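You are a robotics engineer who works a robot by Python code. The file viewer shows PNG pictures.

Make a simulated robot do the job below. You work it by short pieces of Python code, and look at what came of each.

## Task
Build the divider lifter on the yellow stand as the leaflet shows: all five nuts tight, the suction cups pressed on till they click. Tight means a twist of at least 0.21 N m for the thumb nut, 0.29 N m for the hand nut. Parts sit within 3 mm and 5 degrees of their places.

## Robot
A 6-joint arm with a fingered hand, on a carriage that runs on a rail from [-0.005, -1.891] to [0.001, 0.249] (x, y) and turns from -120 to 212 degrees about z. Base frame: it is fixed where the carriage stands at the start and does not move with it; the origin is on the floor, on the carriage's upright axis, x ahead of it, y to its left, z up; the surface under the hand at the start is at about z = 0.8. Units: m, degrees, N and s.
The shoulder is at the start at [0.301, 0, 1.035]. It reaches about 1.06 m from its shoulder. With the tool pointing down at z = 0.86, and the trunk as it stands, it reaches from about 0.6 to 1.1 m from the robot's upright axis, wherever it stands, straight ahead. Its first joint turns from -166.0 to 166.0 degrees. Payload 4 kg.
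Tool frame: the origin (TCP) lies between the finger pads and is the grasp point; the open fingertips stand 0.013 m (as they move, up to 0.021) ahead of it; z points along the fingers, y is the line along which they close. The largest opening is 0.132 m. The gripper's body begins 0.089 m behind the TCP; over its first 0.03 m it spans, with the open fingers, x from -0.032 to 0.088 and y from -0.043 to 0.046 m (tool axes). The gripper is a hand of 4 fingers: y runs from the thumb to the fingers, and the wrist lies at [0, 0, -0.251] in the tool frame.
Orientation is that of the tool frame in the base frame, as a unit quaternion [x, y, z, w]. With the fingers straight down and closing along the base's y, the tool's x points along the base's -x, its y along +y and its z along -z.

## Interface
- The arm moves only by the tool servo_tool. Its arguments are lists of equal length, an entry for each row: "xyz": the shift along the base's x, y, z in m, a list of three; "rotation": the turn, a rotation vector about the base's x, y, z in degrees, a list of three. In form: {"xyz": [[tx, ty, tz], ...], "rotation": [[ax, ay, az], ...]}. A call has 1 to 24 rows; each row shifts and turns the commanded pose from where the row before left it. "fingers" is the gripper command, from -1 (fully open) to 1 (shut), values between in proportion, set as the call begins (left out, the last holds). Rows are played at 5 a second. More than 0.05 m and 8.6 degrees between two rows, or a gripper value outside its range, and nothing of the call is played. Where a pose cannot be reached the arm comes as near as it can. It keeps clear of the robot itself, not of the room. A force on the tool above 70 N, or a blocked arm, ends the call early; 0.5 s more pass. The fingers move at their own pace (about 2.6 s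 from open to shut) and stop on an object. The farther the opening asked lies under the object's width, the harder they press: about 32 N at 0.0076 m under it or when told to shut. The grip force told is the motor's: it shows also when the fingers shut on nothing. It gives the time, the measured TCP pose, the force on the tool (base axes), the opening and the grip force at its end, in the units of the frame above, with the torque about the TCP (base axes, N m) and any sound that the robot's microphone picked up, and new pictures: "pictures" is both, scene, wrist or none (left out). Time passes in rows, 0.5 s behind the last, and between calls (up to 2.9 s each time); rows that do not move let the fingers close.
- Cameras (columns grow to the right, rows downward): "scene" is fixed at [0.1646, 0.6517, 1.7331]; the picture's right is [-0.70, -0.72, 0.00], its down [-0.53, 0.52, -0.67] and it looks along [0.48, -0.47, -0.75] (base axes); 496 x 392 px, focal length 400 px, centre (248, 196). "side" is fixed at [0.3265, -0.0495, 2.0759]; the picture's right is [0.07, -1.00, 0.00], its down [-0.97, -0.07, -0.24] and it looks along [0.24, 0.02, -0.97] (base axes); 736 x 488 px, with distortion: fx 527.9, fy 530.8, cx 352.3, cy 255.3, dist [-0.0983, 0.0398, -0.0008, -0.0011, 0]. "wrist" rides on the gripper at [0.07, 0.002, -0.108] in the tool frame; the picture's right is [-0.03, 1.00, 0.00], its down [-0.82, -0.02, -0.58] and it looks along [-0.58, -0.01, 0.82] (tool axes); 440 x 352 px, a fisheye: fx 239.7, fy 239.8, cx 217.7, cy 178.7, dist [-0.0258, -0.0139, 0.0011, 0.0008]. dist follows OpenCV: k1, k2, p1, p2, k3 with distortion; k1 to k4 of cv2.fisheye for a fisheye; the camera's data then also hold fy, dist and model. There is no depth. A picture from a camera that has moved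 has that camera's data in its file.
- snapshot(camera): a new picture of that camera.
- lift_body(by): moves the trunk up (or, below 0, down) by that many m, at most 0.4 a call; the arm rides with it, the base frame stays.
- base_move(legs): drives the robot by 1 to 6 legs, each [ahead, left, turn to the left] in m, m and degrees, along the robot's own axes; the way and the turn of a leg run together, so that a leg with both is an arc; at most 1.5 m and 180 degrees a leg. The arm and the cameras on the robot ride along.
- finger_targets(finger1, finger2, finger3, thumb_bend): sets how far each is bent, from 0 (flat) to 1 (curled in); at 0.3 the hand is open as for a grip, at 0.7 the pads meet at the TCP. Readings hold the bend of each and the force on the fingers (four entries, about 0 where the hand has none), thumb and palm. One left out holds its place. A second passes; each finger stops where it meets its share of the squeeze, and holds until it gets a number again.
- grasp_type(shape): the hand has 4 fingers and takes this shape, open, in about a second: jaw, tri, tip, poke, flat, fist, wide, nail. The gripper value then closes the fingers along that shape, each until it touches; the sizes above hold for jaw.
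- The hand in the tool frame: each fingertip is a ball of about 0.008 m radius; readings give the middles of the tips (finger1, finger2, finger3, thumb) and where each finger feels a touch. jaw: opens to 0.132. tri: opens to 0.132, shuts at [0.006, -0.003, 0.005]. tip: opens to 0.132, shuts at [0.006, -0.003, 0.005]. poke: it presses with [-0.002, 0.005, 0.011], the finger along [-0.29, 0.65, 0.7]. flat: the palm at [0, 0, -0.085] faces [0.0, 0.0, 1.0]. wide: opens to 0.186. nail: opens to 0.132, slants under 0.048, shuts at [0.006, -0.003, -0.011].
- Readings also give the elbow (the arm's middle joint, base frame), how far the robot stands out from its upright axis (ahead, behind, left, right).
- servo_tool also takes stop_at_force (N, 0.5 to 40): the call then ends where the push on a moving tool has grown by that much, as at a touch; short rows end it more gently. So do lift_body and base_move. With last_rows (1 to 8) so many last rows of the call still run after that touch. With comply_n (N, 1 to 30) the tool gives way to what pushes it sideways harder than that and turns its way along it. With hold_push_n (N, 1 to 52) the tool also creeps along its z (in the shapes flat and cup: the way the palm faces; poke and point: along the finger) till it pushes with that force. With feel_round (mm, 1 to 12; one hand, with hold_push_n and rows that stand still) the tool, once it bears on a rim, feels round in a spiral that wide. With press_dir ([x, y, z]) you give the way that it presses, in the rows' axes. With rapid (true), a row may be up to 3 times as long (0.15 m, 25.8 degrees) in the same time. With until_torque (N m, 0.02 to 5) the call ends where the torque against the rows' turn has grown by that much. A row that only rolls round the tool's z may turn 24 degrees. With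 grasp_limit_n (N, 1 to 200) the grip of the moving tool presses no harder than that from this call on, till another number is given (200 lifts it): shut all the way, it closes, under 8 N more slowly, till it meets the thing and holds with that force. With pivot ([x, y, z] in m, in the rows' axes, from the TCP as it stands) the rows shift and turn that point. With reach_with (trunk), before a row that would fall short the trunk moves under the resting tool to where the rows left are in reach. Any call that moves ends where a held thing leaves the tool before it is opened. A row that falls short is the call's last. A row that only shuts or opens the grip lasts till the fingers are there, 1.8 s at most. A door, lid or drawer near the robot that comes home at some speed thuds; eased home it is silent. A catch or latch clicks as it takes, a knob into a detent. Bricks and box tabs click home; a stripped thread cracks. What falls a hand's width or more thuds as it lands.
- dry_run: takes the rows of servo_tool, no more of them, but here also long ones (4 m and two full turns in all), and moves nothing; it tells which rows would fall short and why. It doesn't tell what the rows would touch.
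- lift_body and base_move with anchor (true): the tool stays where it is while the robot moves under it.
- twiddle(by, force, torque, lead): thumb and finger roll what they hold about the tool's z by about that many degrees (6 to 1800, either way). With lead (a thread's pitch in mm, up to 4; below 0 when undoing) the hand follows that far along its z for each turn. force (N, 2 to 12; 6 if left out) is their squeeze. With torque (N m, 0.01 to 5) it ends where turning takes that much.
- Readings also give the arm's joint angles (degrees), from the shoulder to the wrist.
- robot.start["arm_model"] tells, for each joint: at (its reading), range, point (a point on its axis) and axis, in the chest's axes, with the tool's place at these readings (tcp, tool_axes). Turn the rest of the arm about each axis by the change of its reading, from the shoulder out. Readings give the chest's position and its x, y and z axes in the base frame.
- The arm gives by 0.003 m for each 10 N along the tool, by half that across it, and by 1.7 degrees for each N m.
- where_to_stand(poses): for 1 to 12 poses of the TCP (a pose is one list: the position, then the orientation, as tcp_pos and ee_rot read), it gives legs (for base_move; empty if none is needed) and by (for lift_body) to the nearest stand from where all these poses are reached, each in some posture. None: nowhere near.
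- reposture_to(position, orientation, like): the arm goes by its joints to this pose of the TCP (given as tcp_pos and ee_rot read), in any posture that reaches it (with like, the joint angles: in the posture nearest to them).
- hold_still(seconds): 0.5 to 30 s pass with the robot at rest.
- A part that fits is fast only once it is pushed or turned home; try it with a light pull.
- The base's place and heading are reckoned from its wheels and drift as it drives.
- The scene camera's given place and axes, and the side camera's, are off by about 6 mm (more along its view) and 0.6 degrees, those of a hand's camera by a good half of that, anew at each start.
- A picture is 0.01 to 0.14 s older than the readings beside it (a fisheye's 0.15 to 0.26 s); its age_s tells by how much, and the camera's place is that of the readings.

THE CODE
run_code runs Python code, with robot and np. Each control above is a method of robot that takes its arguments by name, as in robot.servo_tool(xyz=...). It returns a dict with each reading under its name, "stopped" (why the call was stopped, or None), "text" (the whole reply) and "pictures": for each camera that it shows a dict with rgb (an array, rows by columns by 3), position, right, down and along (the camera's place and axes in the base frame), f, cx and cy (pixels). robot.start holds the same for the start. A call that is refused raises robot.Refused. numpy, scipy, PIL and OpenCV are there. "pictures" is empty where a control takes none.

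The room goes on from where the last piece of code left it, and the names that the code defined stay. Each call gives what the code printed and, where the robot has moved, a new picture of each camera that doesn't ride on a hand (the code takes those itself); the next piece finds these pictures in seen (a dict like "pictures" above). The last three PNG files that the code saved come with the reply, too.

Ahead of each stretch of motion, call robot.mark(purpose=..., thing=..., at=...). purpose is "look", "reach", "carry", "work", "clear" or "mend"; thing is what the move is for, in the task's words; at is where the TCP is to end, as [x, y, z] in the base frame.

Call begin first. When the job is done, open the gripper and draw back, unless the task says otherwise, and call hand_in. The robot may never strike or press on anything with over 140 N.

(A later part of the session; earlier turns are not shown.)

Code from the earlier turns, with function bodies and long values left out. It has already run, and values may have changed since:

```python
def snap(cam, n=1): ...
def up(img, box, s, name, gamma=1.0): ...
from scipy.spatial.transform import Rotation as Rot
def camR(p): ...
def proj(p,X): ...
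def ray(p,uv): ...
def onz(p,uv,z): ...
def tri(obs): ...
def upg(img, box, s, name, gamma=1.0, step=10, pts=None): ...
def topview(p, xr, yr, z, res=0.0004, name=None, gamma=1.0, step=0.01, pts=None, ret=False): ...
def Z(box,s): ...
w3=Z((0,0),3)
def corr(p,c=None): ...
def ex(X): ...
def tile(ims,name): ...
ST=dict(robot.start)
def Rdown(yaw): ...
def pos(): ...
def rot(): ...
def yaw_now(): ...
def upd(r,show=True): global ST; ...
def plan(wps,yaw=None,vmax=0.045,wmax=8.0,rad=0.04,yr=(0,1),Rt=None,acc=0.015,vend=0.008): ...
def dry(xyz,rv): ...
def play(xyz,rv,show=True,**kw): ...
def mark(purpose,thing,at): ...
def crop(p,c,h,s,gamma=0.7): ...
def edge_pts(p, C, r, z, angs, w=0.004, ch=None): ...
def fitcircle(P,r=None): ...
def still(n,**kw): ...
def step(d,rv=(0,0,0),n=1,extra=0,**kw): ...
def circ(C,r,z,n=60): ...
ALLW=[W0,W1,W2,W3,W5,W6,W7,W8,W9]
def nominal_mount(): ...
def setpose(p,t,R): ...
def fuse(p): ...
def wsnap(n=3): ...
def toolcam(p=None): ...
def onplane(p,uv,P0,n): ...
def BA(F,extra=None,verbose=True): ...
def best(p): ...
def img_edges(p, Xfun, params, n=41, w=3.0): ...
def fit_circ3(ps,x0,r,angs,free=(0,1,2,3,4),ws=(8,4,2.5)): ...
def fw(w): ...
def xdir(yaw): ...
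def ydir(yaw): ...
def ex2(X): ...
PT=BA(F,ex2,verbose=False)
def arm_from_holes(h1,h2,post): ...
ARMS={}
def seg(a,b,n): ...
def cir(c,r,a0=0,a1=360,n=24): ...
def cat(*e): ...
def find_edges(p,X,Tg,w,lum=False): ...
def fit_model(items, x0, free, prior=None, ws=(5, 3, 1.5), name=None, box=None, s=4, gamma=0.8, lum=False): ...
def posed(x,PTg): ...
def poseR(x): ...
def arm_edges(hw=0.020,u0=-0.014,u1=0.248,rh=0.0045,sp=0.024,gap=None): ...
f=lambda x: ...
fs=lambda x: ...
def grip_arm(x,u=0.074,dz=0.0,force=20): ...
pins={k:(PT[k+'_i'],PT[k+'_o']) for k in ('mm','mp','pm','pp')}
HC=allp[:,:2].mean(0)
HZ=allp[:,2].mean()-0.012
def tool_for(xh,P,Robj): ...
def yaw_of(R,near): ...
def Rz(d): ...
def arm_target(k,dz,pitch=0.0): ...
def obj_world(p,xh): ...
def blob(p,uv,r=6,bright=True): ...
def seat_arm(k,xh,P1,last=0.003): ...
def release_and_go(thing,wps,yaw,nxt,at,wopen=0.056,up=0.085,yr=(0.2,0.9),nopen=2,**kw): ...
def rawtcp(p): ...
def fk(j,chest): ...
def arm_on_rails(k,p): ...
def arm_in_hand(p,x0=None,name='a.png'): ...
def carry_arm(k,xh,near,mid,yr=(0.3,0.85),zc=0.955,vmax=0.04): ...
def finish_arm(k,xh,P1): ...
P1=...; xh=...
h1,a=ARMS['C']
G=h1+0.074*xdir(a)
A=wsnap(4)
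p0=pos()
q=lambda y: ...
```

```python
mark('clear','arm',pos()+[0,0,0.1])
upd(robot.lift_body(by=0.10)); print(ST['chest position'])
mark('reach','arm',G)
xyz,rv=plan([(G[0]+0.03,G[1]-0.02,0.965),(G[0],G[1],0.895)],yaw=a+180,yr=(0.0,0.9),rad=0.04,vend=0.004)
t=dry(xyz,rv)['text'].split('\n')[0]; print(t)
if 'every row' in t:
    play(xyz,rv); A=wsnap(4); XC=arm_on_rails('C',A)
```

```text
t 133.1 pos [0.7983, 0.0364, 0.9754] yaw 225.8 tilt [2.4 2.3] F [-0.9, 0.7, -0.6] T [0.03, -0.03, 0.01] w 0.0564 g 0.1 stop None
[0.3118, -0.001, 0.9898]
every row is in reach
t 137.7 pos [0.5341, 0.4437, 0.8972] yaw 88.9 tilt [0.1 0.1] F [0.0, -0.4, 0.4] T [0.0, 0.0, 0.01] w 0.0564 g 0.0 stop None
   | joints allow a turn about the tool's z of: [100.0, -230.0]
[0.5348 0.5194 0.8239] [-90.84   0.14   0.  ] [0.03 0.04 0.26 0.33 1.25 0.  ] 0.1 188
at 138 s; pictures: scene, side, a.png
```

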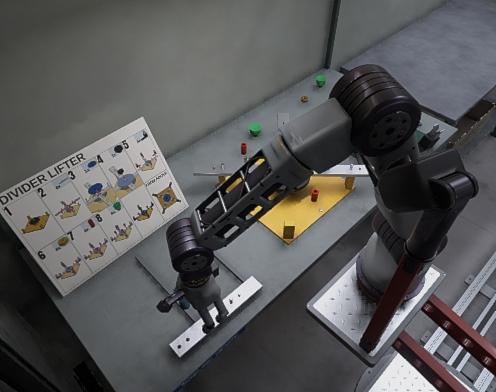

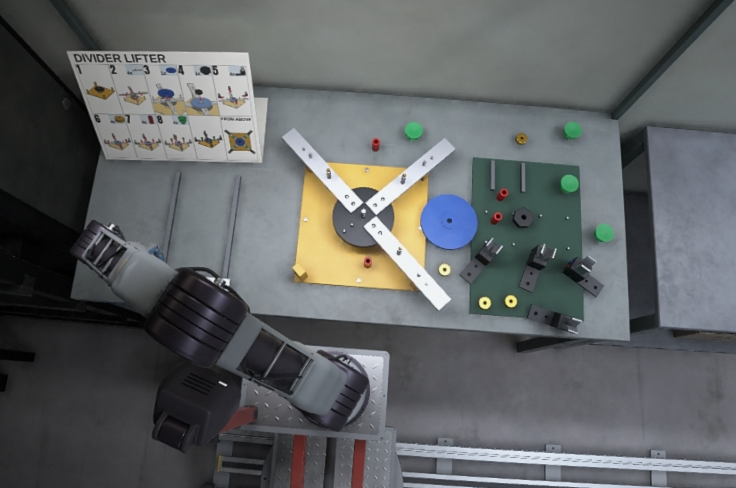

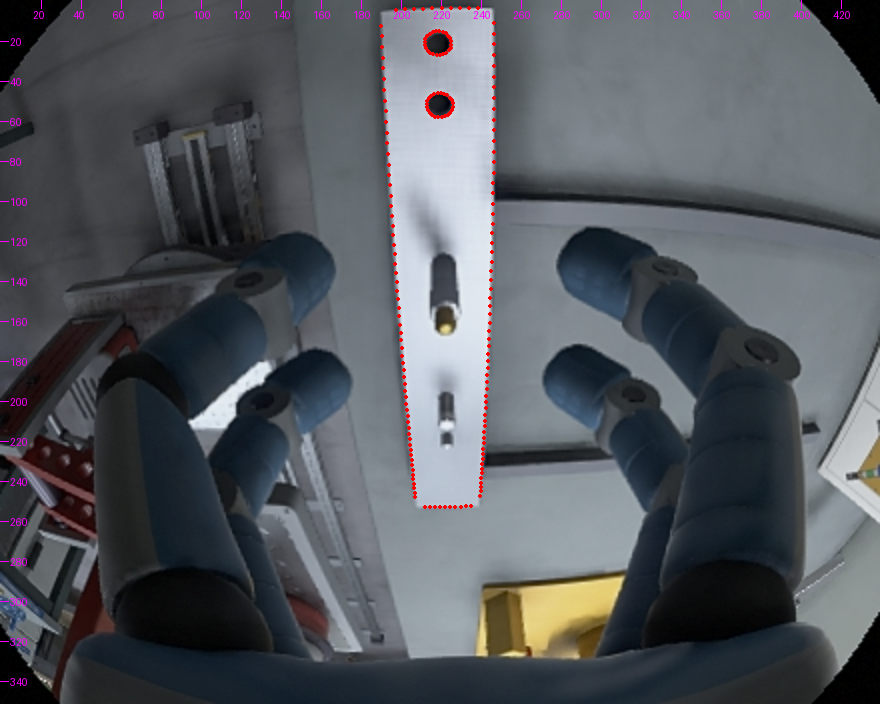

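```python
XC[2]=0.8244; XC[4]=0
grip_arm(XC,u=0.072,dz=0.0)
A=wsnap(2); xh=arm_in_hand(A,name='c.png')
def carry_arm2(k,xh,near,mid,yr,zc=0.955,vmax=0.04):
    xp=xh.copy(); xp[4]-=np.radians(1.8); xp[2]-=0.0024
    t,R=tool_for(xp,*arm_target(k,0.012+0.008)); mark('carry','arm',t-[0,0,0.02])
    xyz,rv=plan(mid+[[t[0],t[1],zc],t],yaw=yaw_of(R,near),Rt=R,yr=yr,vmax=vmax,vend=0.003,acc=0.012)
    tx=dry(xyz,rv)['text'].split('\n')[0]; print(tx,len(xyz))
    if 'every row' not in tx: return None,xh
    play(xyz,rv); print(ST['finger forces'])
    A=wsnap(4); xh=arm_in_hand(A,xp)
    uv0=proj(corr(A),pins[k][0])[0]; uv=blob(A,uv0,6); P1=onz(corr(A),uv,HZ+0.012)
    upg(A['rgb'],(185,0,265,100),8,'b.png',0.7,pts=[uv0,uv])
    Ph,Ro=obj_world(A,xh); print('pin',uv0,uv,P1,'hole',Ph,'arm yaw',np.degrees(np.arctan2(Ro[1,0],Ro[0,0])),'pitch',np.degrees(np.arcsin(-Ro[2,0])))
    return P1,xh
if min(ST['finger forces'][i] for i in (0,1,2,4))>12 and -0.004<xh[2]<0.002:
    p0=pos(); P1,xh=carry_arm2('mp',xh,-45,[p0+[0,0,0.06],(0.655,0.36,0.955),(0.655,0.15,0.955)],(0.2,0.8))
```

```text
t 139.1 pos [0.5342, 0.4483, 0.8236] yaw 88.9 tilt [-0.1  0.1] F [0.0, 0.1, 0.2] T [0.0, -0.01, 0.02] w 0.0564 g 0.0 stop None
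   | joints allow a turn about the tool's z of: [100.0, -230.0]
[0.0, 0.0, 0.0, 0.1, 0.1, 0.0]
t 141.5 pos [0.5342, 0.4483, 0.8233] yaw 88.9 tilt [-0.1  0.1] F [0.0, -0.2, -0.7] T [0.02, -0.02, -0.02] w 0.0361 g 19.9 stop None
   | mean force: [0.14, 0.0, 0.1]
   | touch: [[0.018, 0.0211, 0.0045], [-0.0176, 0.0212, 0.0039], [-0.0177, -0.0201, 0.0051], [0.0175, -0.0186, 0.004]]
   | joints allow a turn about the tool's z of: [100.0, -230.0]
[[0.018, 0.0254, 0.0039], [-0.0181, 0.0259, 0.0039], [-0.0179, -0.0247, 0.0052], [0.0182, -0.0239, 0.0037]] [16.6, 17.4, 17.1, 0.1, 16.9, 0.0]
hole1 in tool [ 0.0708  0.0003 -0.0013] yaw -0.20 pitch 0.09 [0.03 0.02 0.1  0.27 0.63] 0.19 158
every row is in reach 27
t 144.8 pos [0.6541, 0.258, 0.9568] yaw 13.0 tilt [-0.5 -0.3] F [-0.4, -0.3, -3.0] T [0.06, -0.15, -0.07] w 0.0361 g 20.2 stop None
   | touch: [[0.0179, 0.0207, 0.004], [-0.0179, 0.0203, 0.0043], [-0.0177, -0.0187, 0.0046], [0.0179, -0.0193, 0.0035]]
   | joints allow a turn about the tool's z of: [60.0, -280.0]
t 147.6 pos [0.6432, 0.0311, 0.9003] yaw -45.4 tilt [-1.3  0.7] F [0.8, -0.2, -4.5] T [-0.13, -0.09, 0.01] w 0.0361 g 20.1 stop None
   | touch: [[0.0181, 0.0212, 0.0035], [-0.0184, 0.0209, 0.0042], [-0.0178, -0.0187, 0.0045], [0.0183, -0.0198, 0.0038]]
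   | joints allow a turn about the tool's z of: [30.0, -310.0]
[17.4, 17.1, 17.3, 0.0, 17.5, 0.0]
hole1 in tool [ 0.071   0.0003 -0.0039] yaw -0.11 pitch -2.05 [0.03 0.02 0.1  0.3  0.65] 0.18 155
pin [215.93297179  26.82860392] [214.11214667  28.23907526] [ 0.6943822  -0.01596274  0.88101796] hole [ 0.69326743 -0.01952268  0.90182679] arm yaw 134.64006685072786 pitch 0.6037285859793238
at 148 s; pictures: scene, side, c.png, a.png, b.png
```

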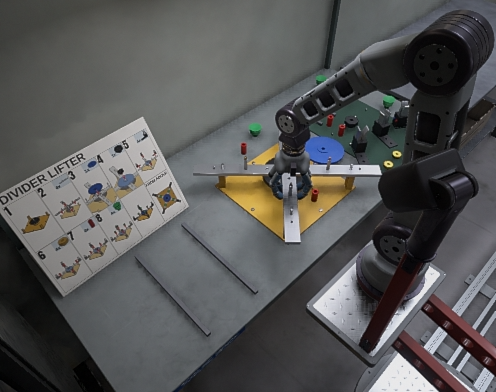

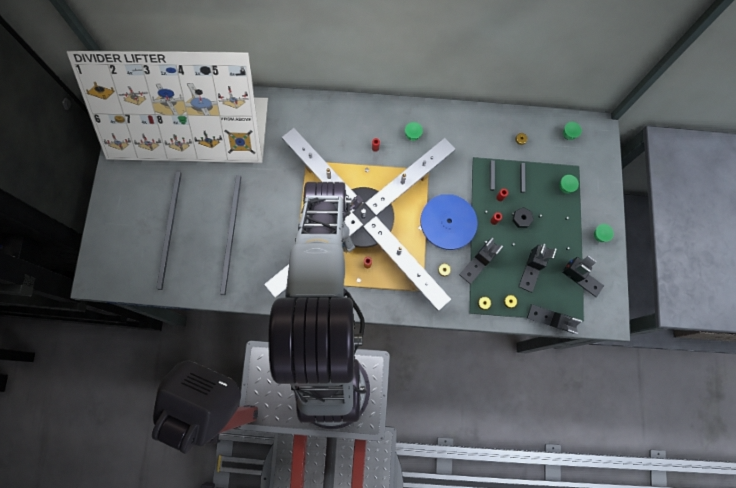

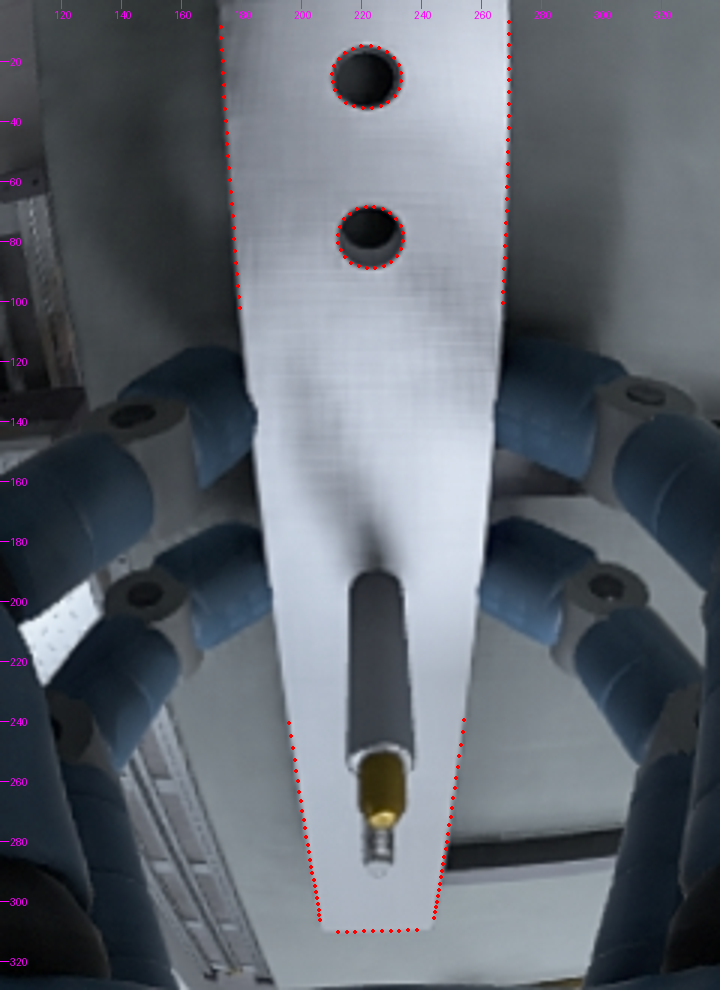

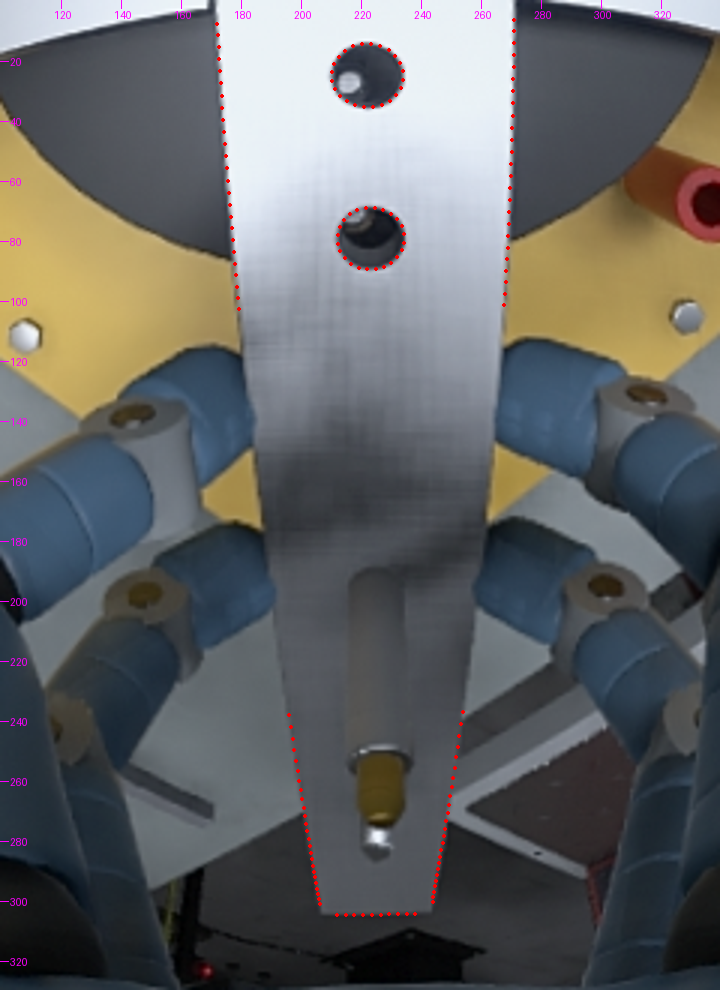

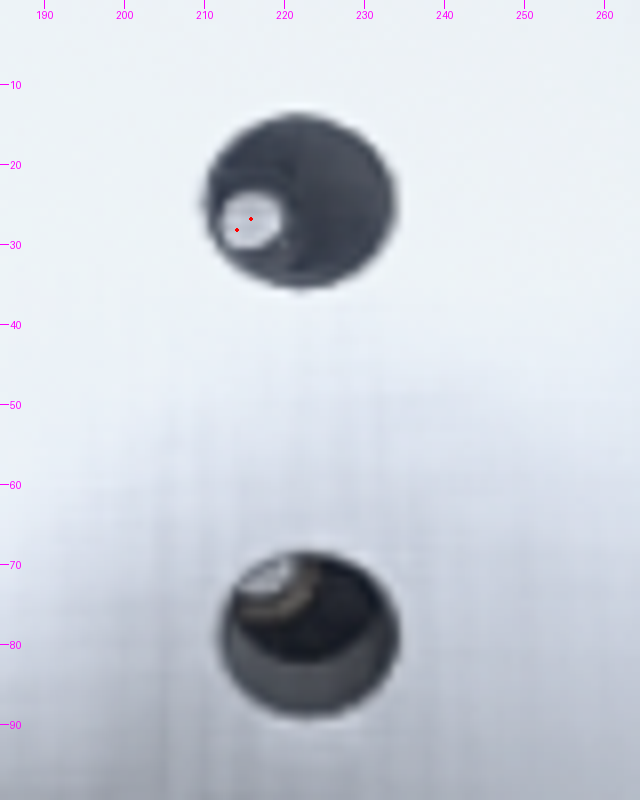

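```python
A=ALLW[-1]; P1=onz(corr(A),(215.5,27.0),HZ+0.012); print(P1)
finish_arm('mp',xh,P1)
```

```text
[ 0.69434304 -0.01689361  0.88101796]
t 149.5 pos [0.6453, 0.0345, 0.8843] yaw -45.1 tilt [-1.1  1.9] F [1.5, -2.3, -1.7] T [-0.15, -0.19, -0.07] w 0.0364 g 19.8 stop None
   | touch: [[0.0186, 0.0208, 0.0045], [-0.018, 0.0207, 0.0059], [-0.0181, -0.019, 0.0049], [0.0182, -0.019, 0.0036]]
   | joints allow a turn about the tool's z of: [30.0, -310.0]
t 151.0 pos [0.6457, 0.0338, 0.8797] yaw -45.1 tilt [-1.3  1.9] F [0.2, -3.9, 5.0] T [-0.15, -0.05, -0.09] w 0.0364 g 20.1 stop None
   | mean force: [1.41, -3.25, 1.79]
   | touch: [[0.0178, 0.0206, 0.0042], [-0.0186, 0.0213, 0.0041], [-0.0184, -0.0184, 0.0044], [0.0182, -0.0187, 0.0038]]
   | joints allow a turn about the tool's z of: [30.0, -310.0]
hole1 in tool [ 0.0712  0.0007 -0.0044] yaw 0.16 pitch -2.20 [0.03 0.02 0.1  0.33 0.65] 0.18 154
hole [ 0.69516777 -0.01646776  0.88225309] arm yaw 134.73830272882694 pitch -0.10840353670427313
at 151 s; pictures: scene, side, a.png, b.png
```

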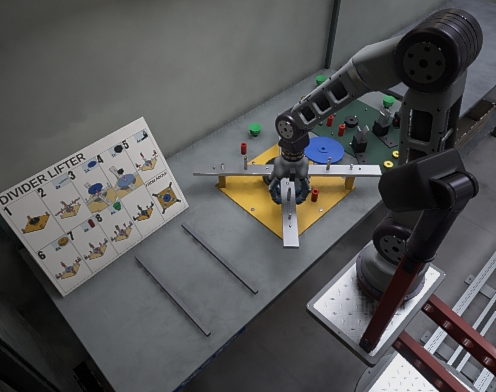

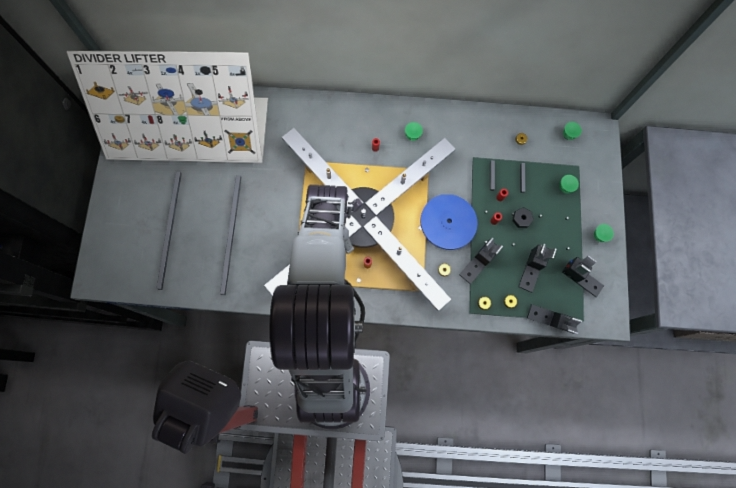

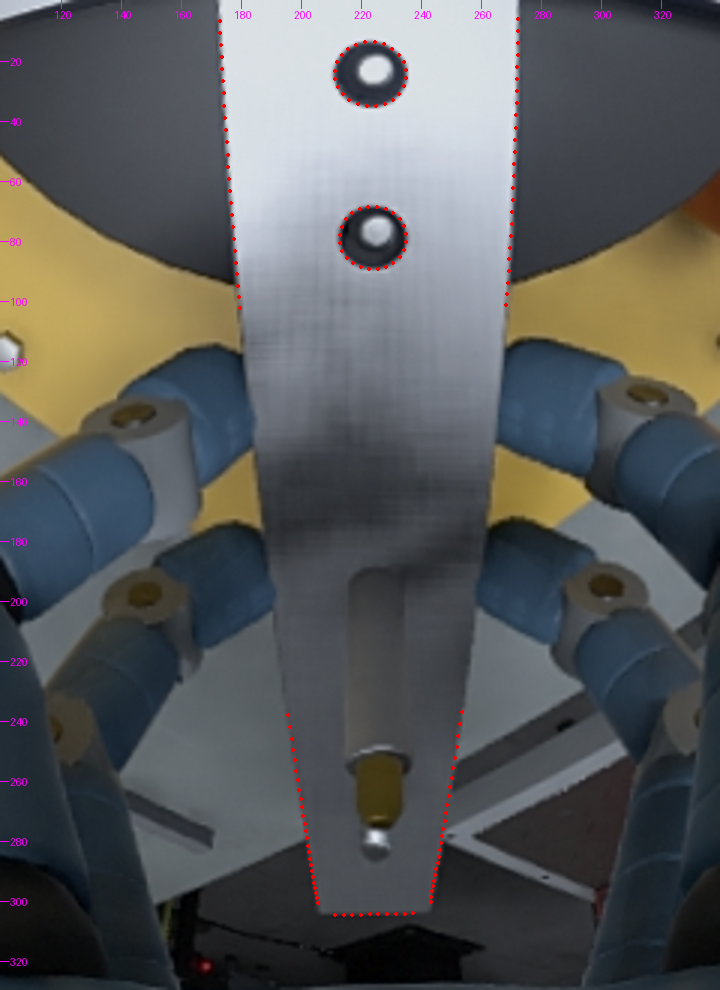

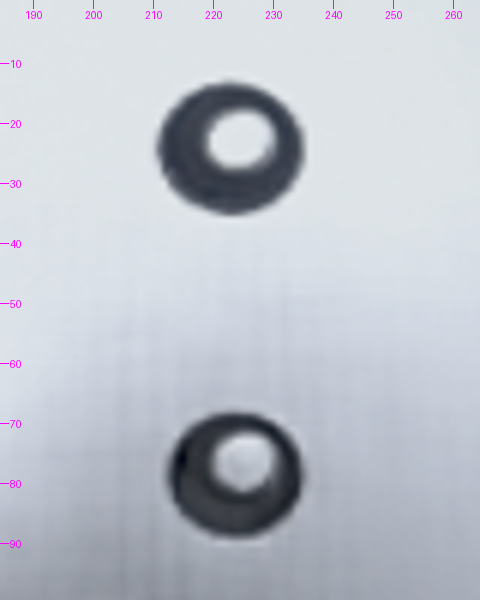

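```python
release_and_go('arm',[(0.70,-0.12,0.975),(0.741,-0.258,0.96)],90,'blue disc',(0.741,-0.258,0.814),up=0.09,yr=(0.2,1.0))
upd(robot.grasp_type(shape='wide'))
xyz,rv=plan([(0.741,-0.258,0.875)],yaw=90,vmax=0.02,vend=0.004); xyz=np.r_[xyz,np.zeros((1,3))]; rv=np.r_[rv,np.zeros((1,3))]
play(xyz,rv,fingers=-0.62); print(ST['fingertips'])
A=wsnap(4)
def disc_edges(x): return posed(x,cat(cir((0,0,0),x[6],0,360,90)))
x,sd,e,n=fit_model([(corr(A),disc_edges)],[0.741,-0.258,0.817,0,0,0.03,0.0708],[0,1,2,4,5],ws=(8,4,2),name='a.png',s=3)
print(np.round(x[:3],4),np.round(np.degrees(x[3:6]),2),np.round(sd*1000,2),e,n); XDI=x
```

```text
t 153.4 pos [0.6457, 0.0335, 0.8801] yaw -45.1 tilt [-1.4  2. ] F [0.1, 0.4, 0.5] T [0.0, 0.03, -0.01] w 0.0568 g 0.0 stop None
   | mean force: [-0.04, 0.09, -0.14]
   | joints allow a turn about the tool's z of: [30.0, -310.0]
[0.0, 0.1, 0.0, 0.1, 0.0, 0.0]
every row is in reach
t 158.1 pos [0.7405, -0.2565, 0.9585] yaw 90.2 tilt [-0.1  0.4] F [-0.9, -0.2, 0.7] T [0.01, 0.03, 0.0] w 0.0569 g 0.1 stop None
   | joints allow a turn about the tool's z of: [200.0, -140.0]
t 159.0 pos [0.7406, -0.2567, 0.9587] yaw 90.0 tilt [-0.2  0.3] F [-0.4, -0.2, 1.1] T [0.0, -0.01, -0.02] w 0.1554 g 0.1 stop None
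t 160.9 pos [0.7409, -0.257, 0.8739] yaw 90.0 tilt [0.2 0. ] F [0.0, -0.2, 0.3] T [-0.01, 0.03, -0.04] w 0.144 g 0.0 stop None
   | joints allow a turn about the tool's z of: [200.0, -140.0]
[[0.0177, 0.0827, 0.0001], [-0.0184, 0.0824, 0.0001], [-0.0182, -0.0824, 0.0004], [0.0179, -0.0831, -0.0004]]
[ 0.7406 -0.2575  0.8195] [0.   0.74 2.31] [0.08 0.05 0.11 0.   2.46 2.51 0.  ] 0.0968025243026536 90
at 161 s; pictures: scene, side, a.png
```

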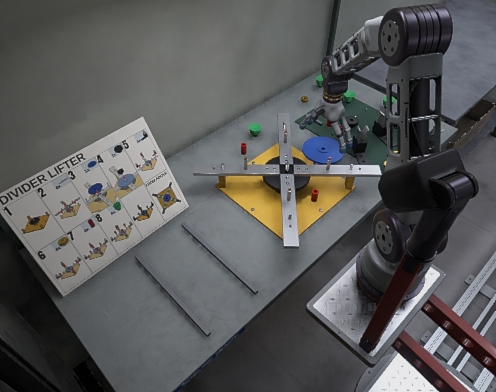

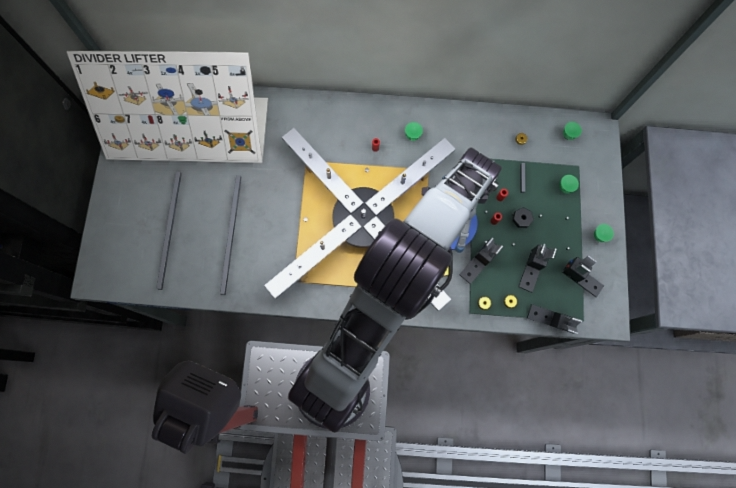

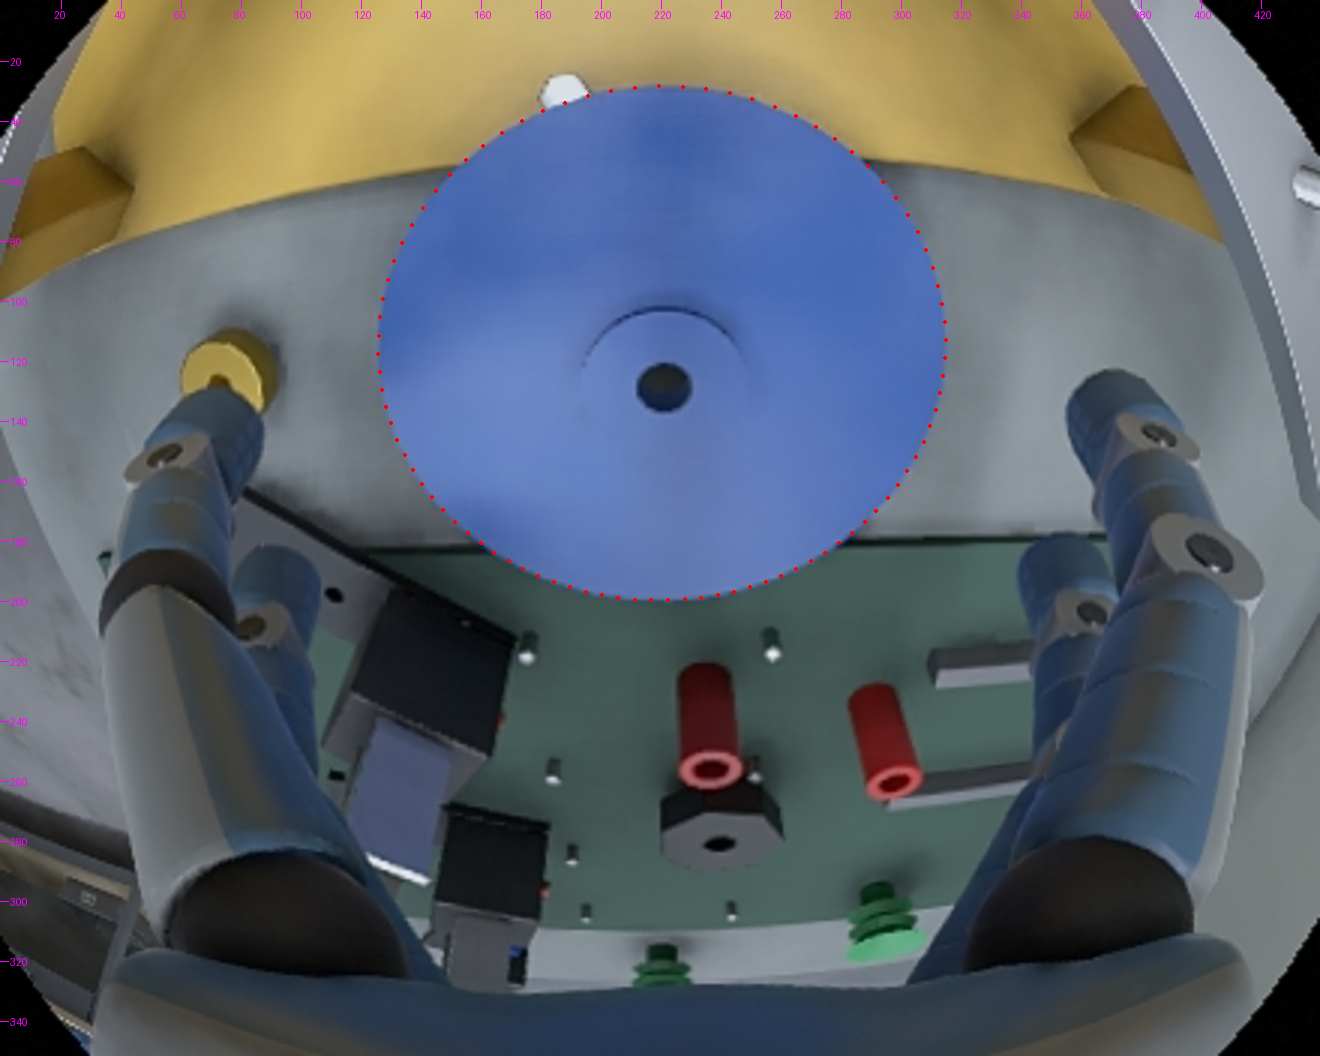

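```python
Rt=Rot.from_euler('x',2.2,degrees=True)*Rdown(90)
xyz,rv=plan([(0.7406,-0.2575,0.84),(0.7406,-0.2575,0.8145)],yaw=90,Rt=Rt,yr=(0,0.6),vmax=0.018,vend=0.003); play(xyz,rv)
still(6,fingers=1,grasp_limit_n=10,hold_push_n=1.5); print(ST['fingertips'],ST['finger forces'])
def disc_in_hand(p,x0=None):
    f=lambda x: posed(x,cat(cir((0,0,0),x[6],125,235,40),cir((0,0,0),x[6],-60,60,40)))
    x,sd,e,n=fit_model([(toolcam(p),f)],[0,0,-0.004,0,0,0,0.0708] if x0 is None else x0,[0,1,2,4,5],ws=(10,5,2),name='a.png',s=3)
    print('disc in tool',np.round(x[:3],4),np.round(np.degrees(x[4:6]),2),round(e,2),n); return x
A=wsnap(2); xd=disc_in_hand(A)
mark('carry','blue disc',[*HC,0.887])
step((0,0,0.014),n=3,extra=2); print(ST['finger forces'])
A=wsnap(2); xd=disc_in_hand(A,xd)
```

```text
t 162.4 pos [0.7402, -0.2571, 0.8146] yaw 90.0 tilt [-0.2  2. ] F [-0.3, -0.4, -0.4] T [0.03, 0.05, -0.01] w 0.1492 g 0.0 stop None
   | joints allow a turn about the tool's z of: [200.0, -130.0]
t 165.1 pos [0.7402, -0.2574, 0.8148] yaw 89.8 tilt [-0.3  1.9] F [0.4, 0.2, 2.9] T [-0.03, 0.07, -0.03] w 0.1293 g 10.2 stop None
   | mean force: [0.16, -0.02, 2.05]
   | touch: [[0.0175, 0.0674, -0.0014], [-0.0166, 0.0665, -0.0013], [-0.0171, -0.0672, -0.0014], [0.0173, -0.0685, -0.0016]]
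   | joints allow a turn about the tool's z of: [200.0, -130.0]
[[0.0175, 0.0724, 0.0052], [-0.0186, 0.0723, 0.0052], [-0.0183, -0.0748, 0.0052], [0.0193, -0.0739, 0.0047]] [11.1, 8.1, 9.7, 0.0, 9.1, 0.1]
disc in tool [ 0.0007 -0.0004 -0.004 ] [0.56 0.33] 0.1 80
t 166.1 pos [0.7398, -0.2581, 0.8289] yaw 89.8 tilt [-0.2  1.9] F [0.0, 0.3, -3.6] T [0.03, 0.01, -0.01] w 0.1293 g 9.6 stop None
   | mean force: [-0.07, -0.24, -3.07]
   | touch: [[0.0173, 0.0672, -0.0001], [-0.0173, 0.0667, -0.0005], [-0.0166, -0.0687, -0.0013], [0.0168, -0.0679, -0.0024]]
   | joints allow a turn about the tool's z of: [200.0, -130.0]
[11.1, 8.3, 9.7, 0.0, 9.0, 0.0]
disc in tool [ 0.0007 -0.0004 -0.0035] [1.11 0.29] 0.1 80
at 166 s; pictures: scene, side, a.png
```

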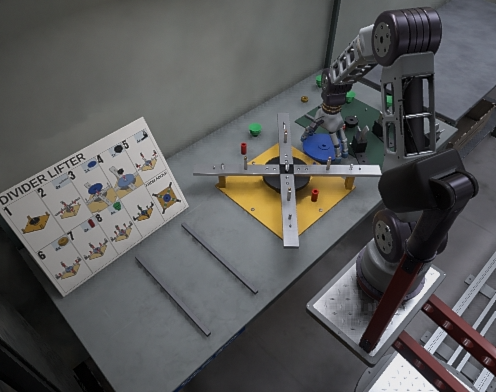

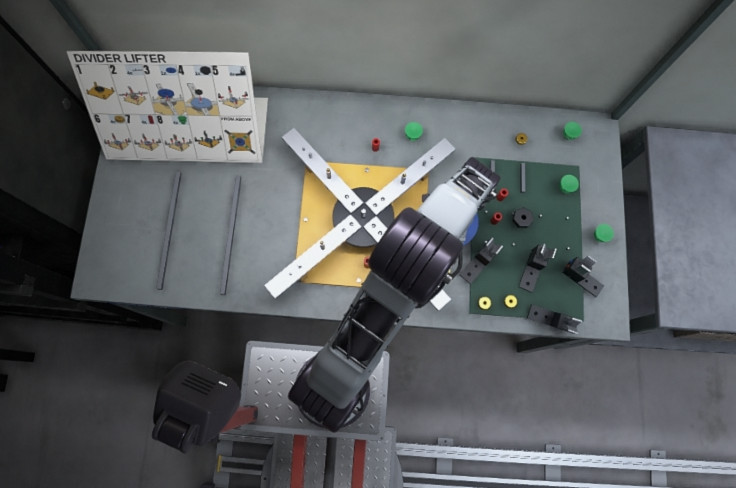

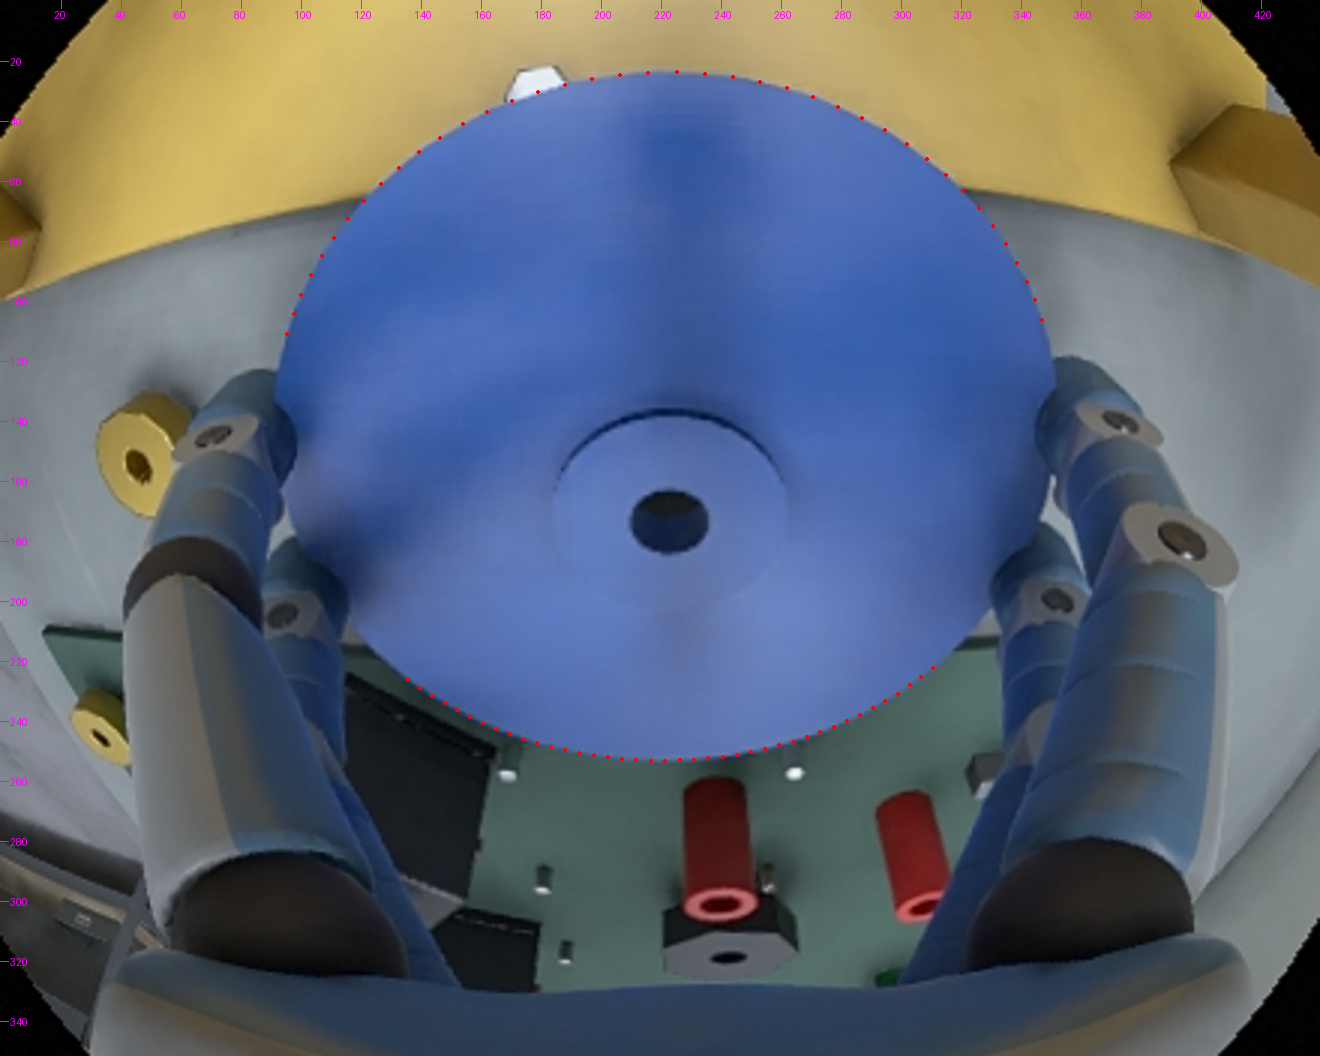

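```python
HC=np.array([0.7199,-0.0424])
p0=pos(); T=np.array([HC[0]+0.0004,HC[1]-0.0005,0.9205])
xyz,rv=plan([p0+[0,0,0.125],[T[0],T[1],0.956],T],yaw=90,yr=(0.1,0.7),vmax=0.028,acc=0.008,vend=0.002,rad=0.025)
print(len(xyz)); play(xyz,rv); print(ST['finger forces'])
A=wsnap(4); xd=disc_in_hand(A,xd); upg(A['rgb'],(195,150,250,200),14,'b.png',0.5,pts=proj(corr(A),circ(HC,0.006,0.9095,30)))
```

```text
16
t 169.8 pos [0.7202, -0.0426, 0.9197] yaw 90.2 tilt [0.1 0.1] F [0.3, 0.3, -3.2] T [-0.01, 0.0, -0.02] w 0.1293 g 9.8 stop None
   | touch: [[0.0161, 0.0662, -0.0011], [-0.0167, 0.0667, -0.0003], [-0.0177, -0.0681, -0.0005], [0.0158, -0.0681, -0.0011]]
   | joints allow a turn about the tool's z of: [180.0, -160.0]
[11.4, 8.6, 10.4, 0.0, 9.9, 0.1]
disc in tool [ 0.0006 -0.0003 -0.0028] [-0.18  0.26] 0.12 74
at 170 s; pictures: scene, side, a.png, b.png
```

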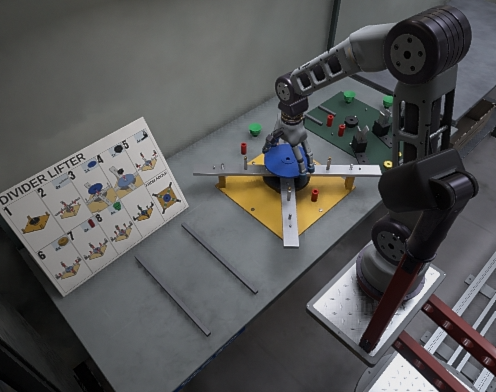

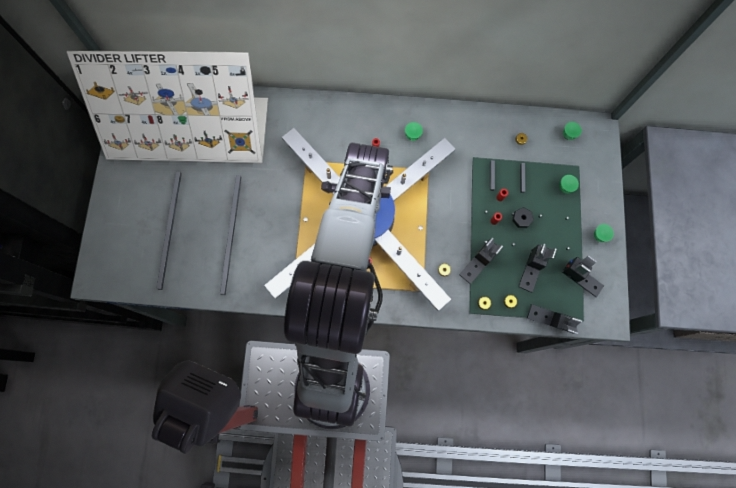

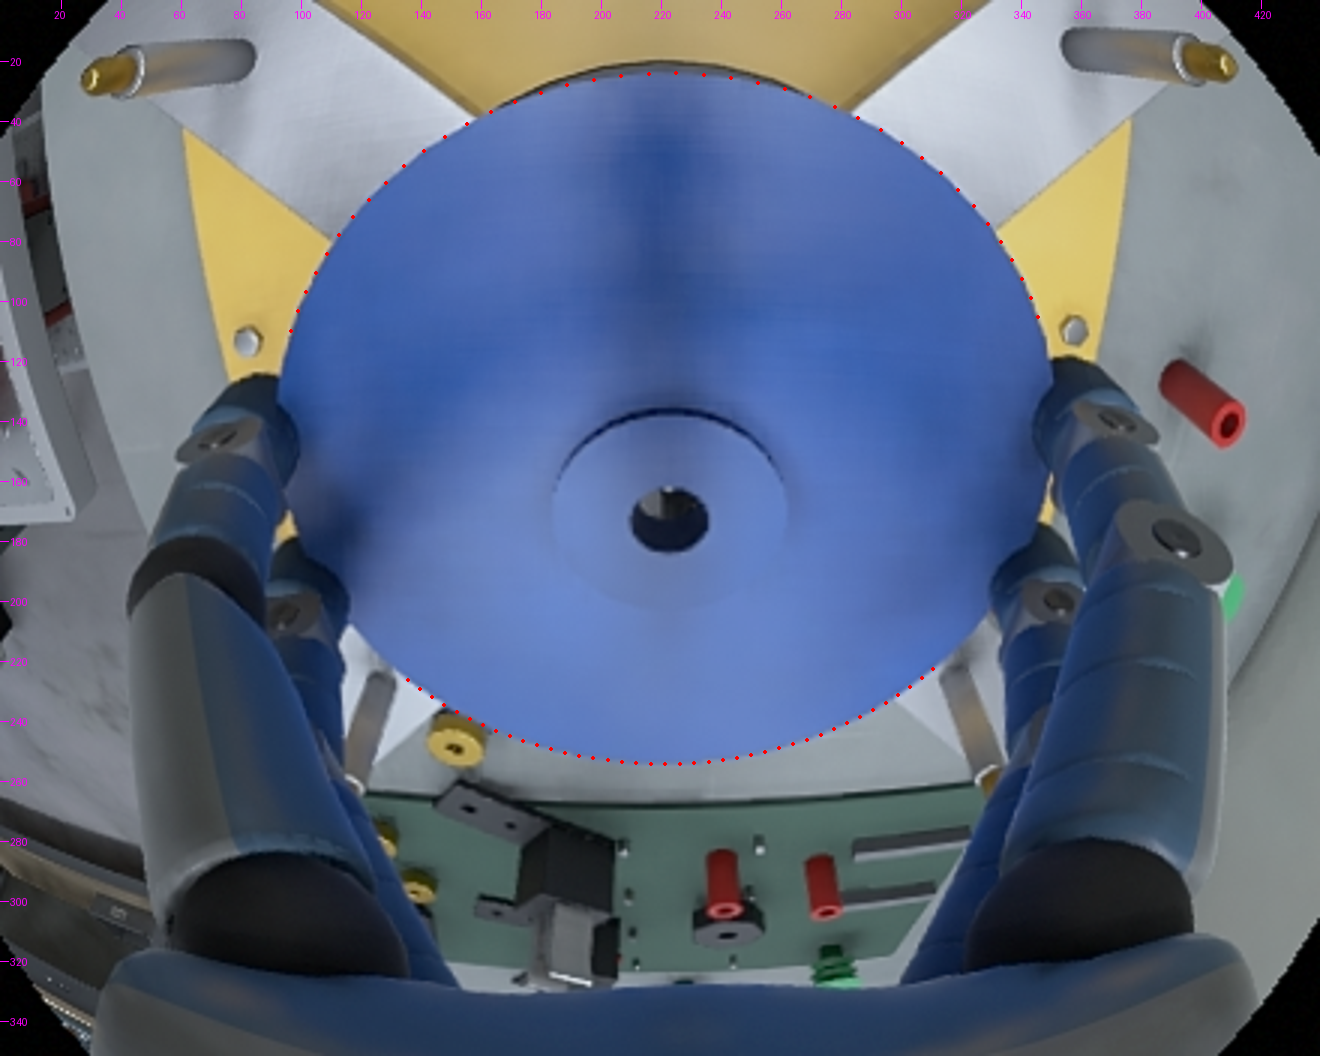

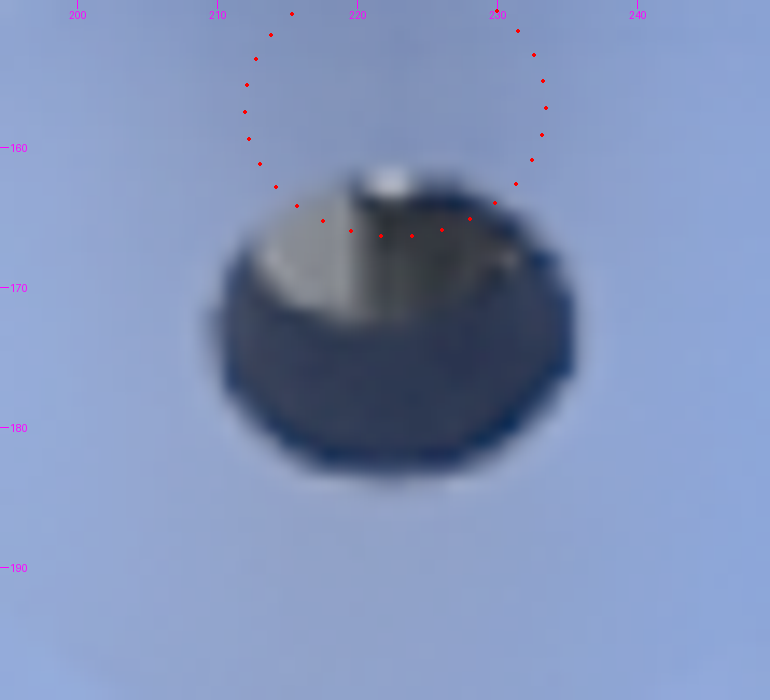

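```python
pc=corr(A)
pt=onz(pc,[w3(92,78),w3(1227,66)],0.882+0.047); print(pt,pt.mean(0)[:2]-[0,0.1255*0.7071],np.linalg.norm(pt[0]-pt[1]))
pt=onz(pc,[w3(247,342),w3(1074,330)],PT['scr_n'][2]); print(pt,pt.mean(0),PT['scr_n'],PT['scr_f'])
pt=onz(pc,[w3(238,58),w3(1079,47)],0.882); print(pt,pt.mean(0)[:2]-[0,0.1255*0.7071],np.linalg.norm(pt[0]-pt[1]))
print('hub rim',onz(pc,w3(662,61),0.870)[1]-0.075)
f=lambda x: posed(x,cir((0,0,0),x[6],0,360,40))
x,sd,e,n=fit_model([(toolcam(A),f)],[0.0006,-0.0003,-0.0048,0,0,0,0.0068],[0,1,6],ws=(3,2)); print(x,e)
print('hole',obj_world(A,x)[0],'rim centre',obj_world(A,xd)[0],onz(pc,(222.5,163.5),0.9095))
```

```text
[[0.62935474 0.04851266 0.929     ]
 [0.81055534 0.04833677 0.929     ]] [ 0.71995504 -0.04031634] 0.18120068423477856
[[ 0.5748938  -0.04063924  0.81169092]
 [ 0.8632063  -0.04087799  0.81169092]] [ 0.71905005 -0.04075862  0.81169092] [ 0.57498019 -0.04227908  0.81169092] [ 0.8639348  -0.04268484  0.8117488 ]
[[0.63138829 0.04861498 0.882     ]
 [0.80806372 0.04861659 0.882     ]] [ 0.71972601 -0.04012527] 0.17667543793966659
hub rim -0.04171568181243071
[-0.00013989 -0.00046541 -0.0048      0.          0.          0.          0.00661624] 0.07773822467357443
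hole [ 0.71960598 -0.04265565  0.92491565] rim centre [ 0.71973136 -0.04194068  0.92291092] [ 0.71972433 -0.04643947  0.9095    ]
at 170 s; pictures: none, as the robot has not moved
```

```python
rows=[[0,0.001,-0.002]]+[[0,0,-0.0025]]*4+[[0,0,-0.004]]*4+[[0,0,-0.002]]
play(rows,np.zeros((len(rows),3)),stop_at_force=4); print(ST['finger forces'])
A=wsnap(3); xd=disc_in_hand(A,xd); print(obj_world(A,xd)[0])
```

```text
t 172.1 pos [0.7215, -0.0405, 0.8901] yaw 90.2 tilt [0.1 0.1] F [-0.3, 0.2, -3.5] T [-0.02, -0.02, -0.01] w 0.1289 g 10.0 stop None
   | touch: [[0.0169, 0.0672, -0.0012], [-0.0172, 0.0673, -0.0011], [-0.0168, -0.068, -0.001], [0.0173, -0.0678, -0.0007]]
   | joints allow a turn about the tool's z of: [180.0, -160.0]
[11.3, 8.5, 10.3, 0.0, 9.7, 0.1]
disc in tool [ 0.0008 -0.0005 -0.0028] [-0.08  0.25] 0.14 77
[ 0.72099525 -0.04005488  0.89225674]
at 172 s; pictures: scene, side, a.png
```

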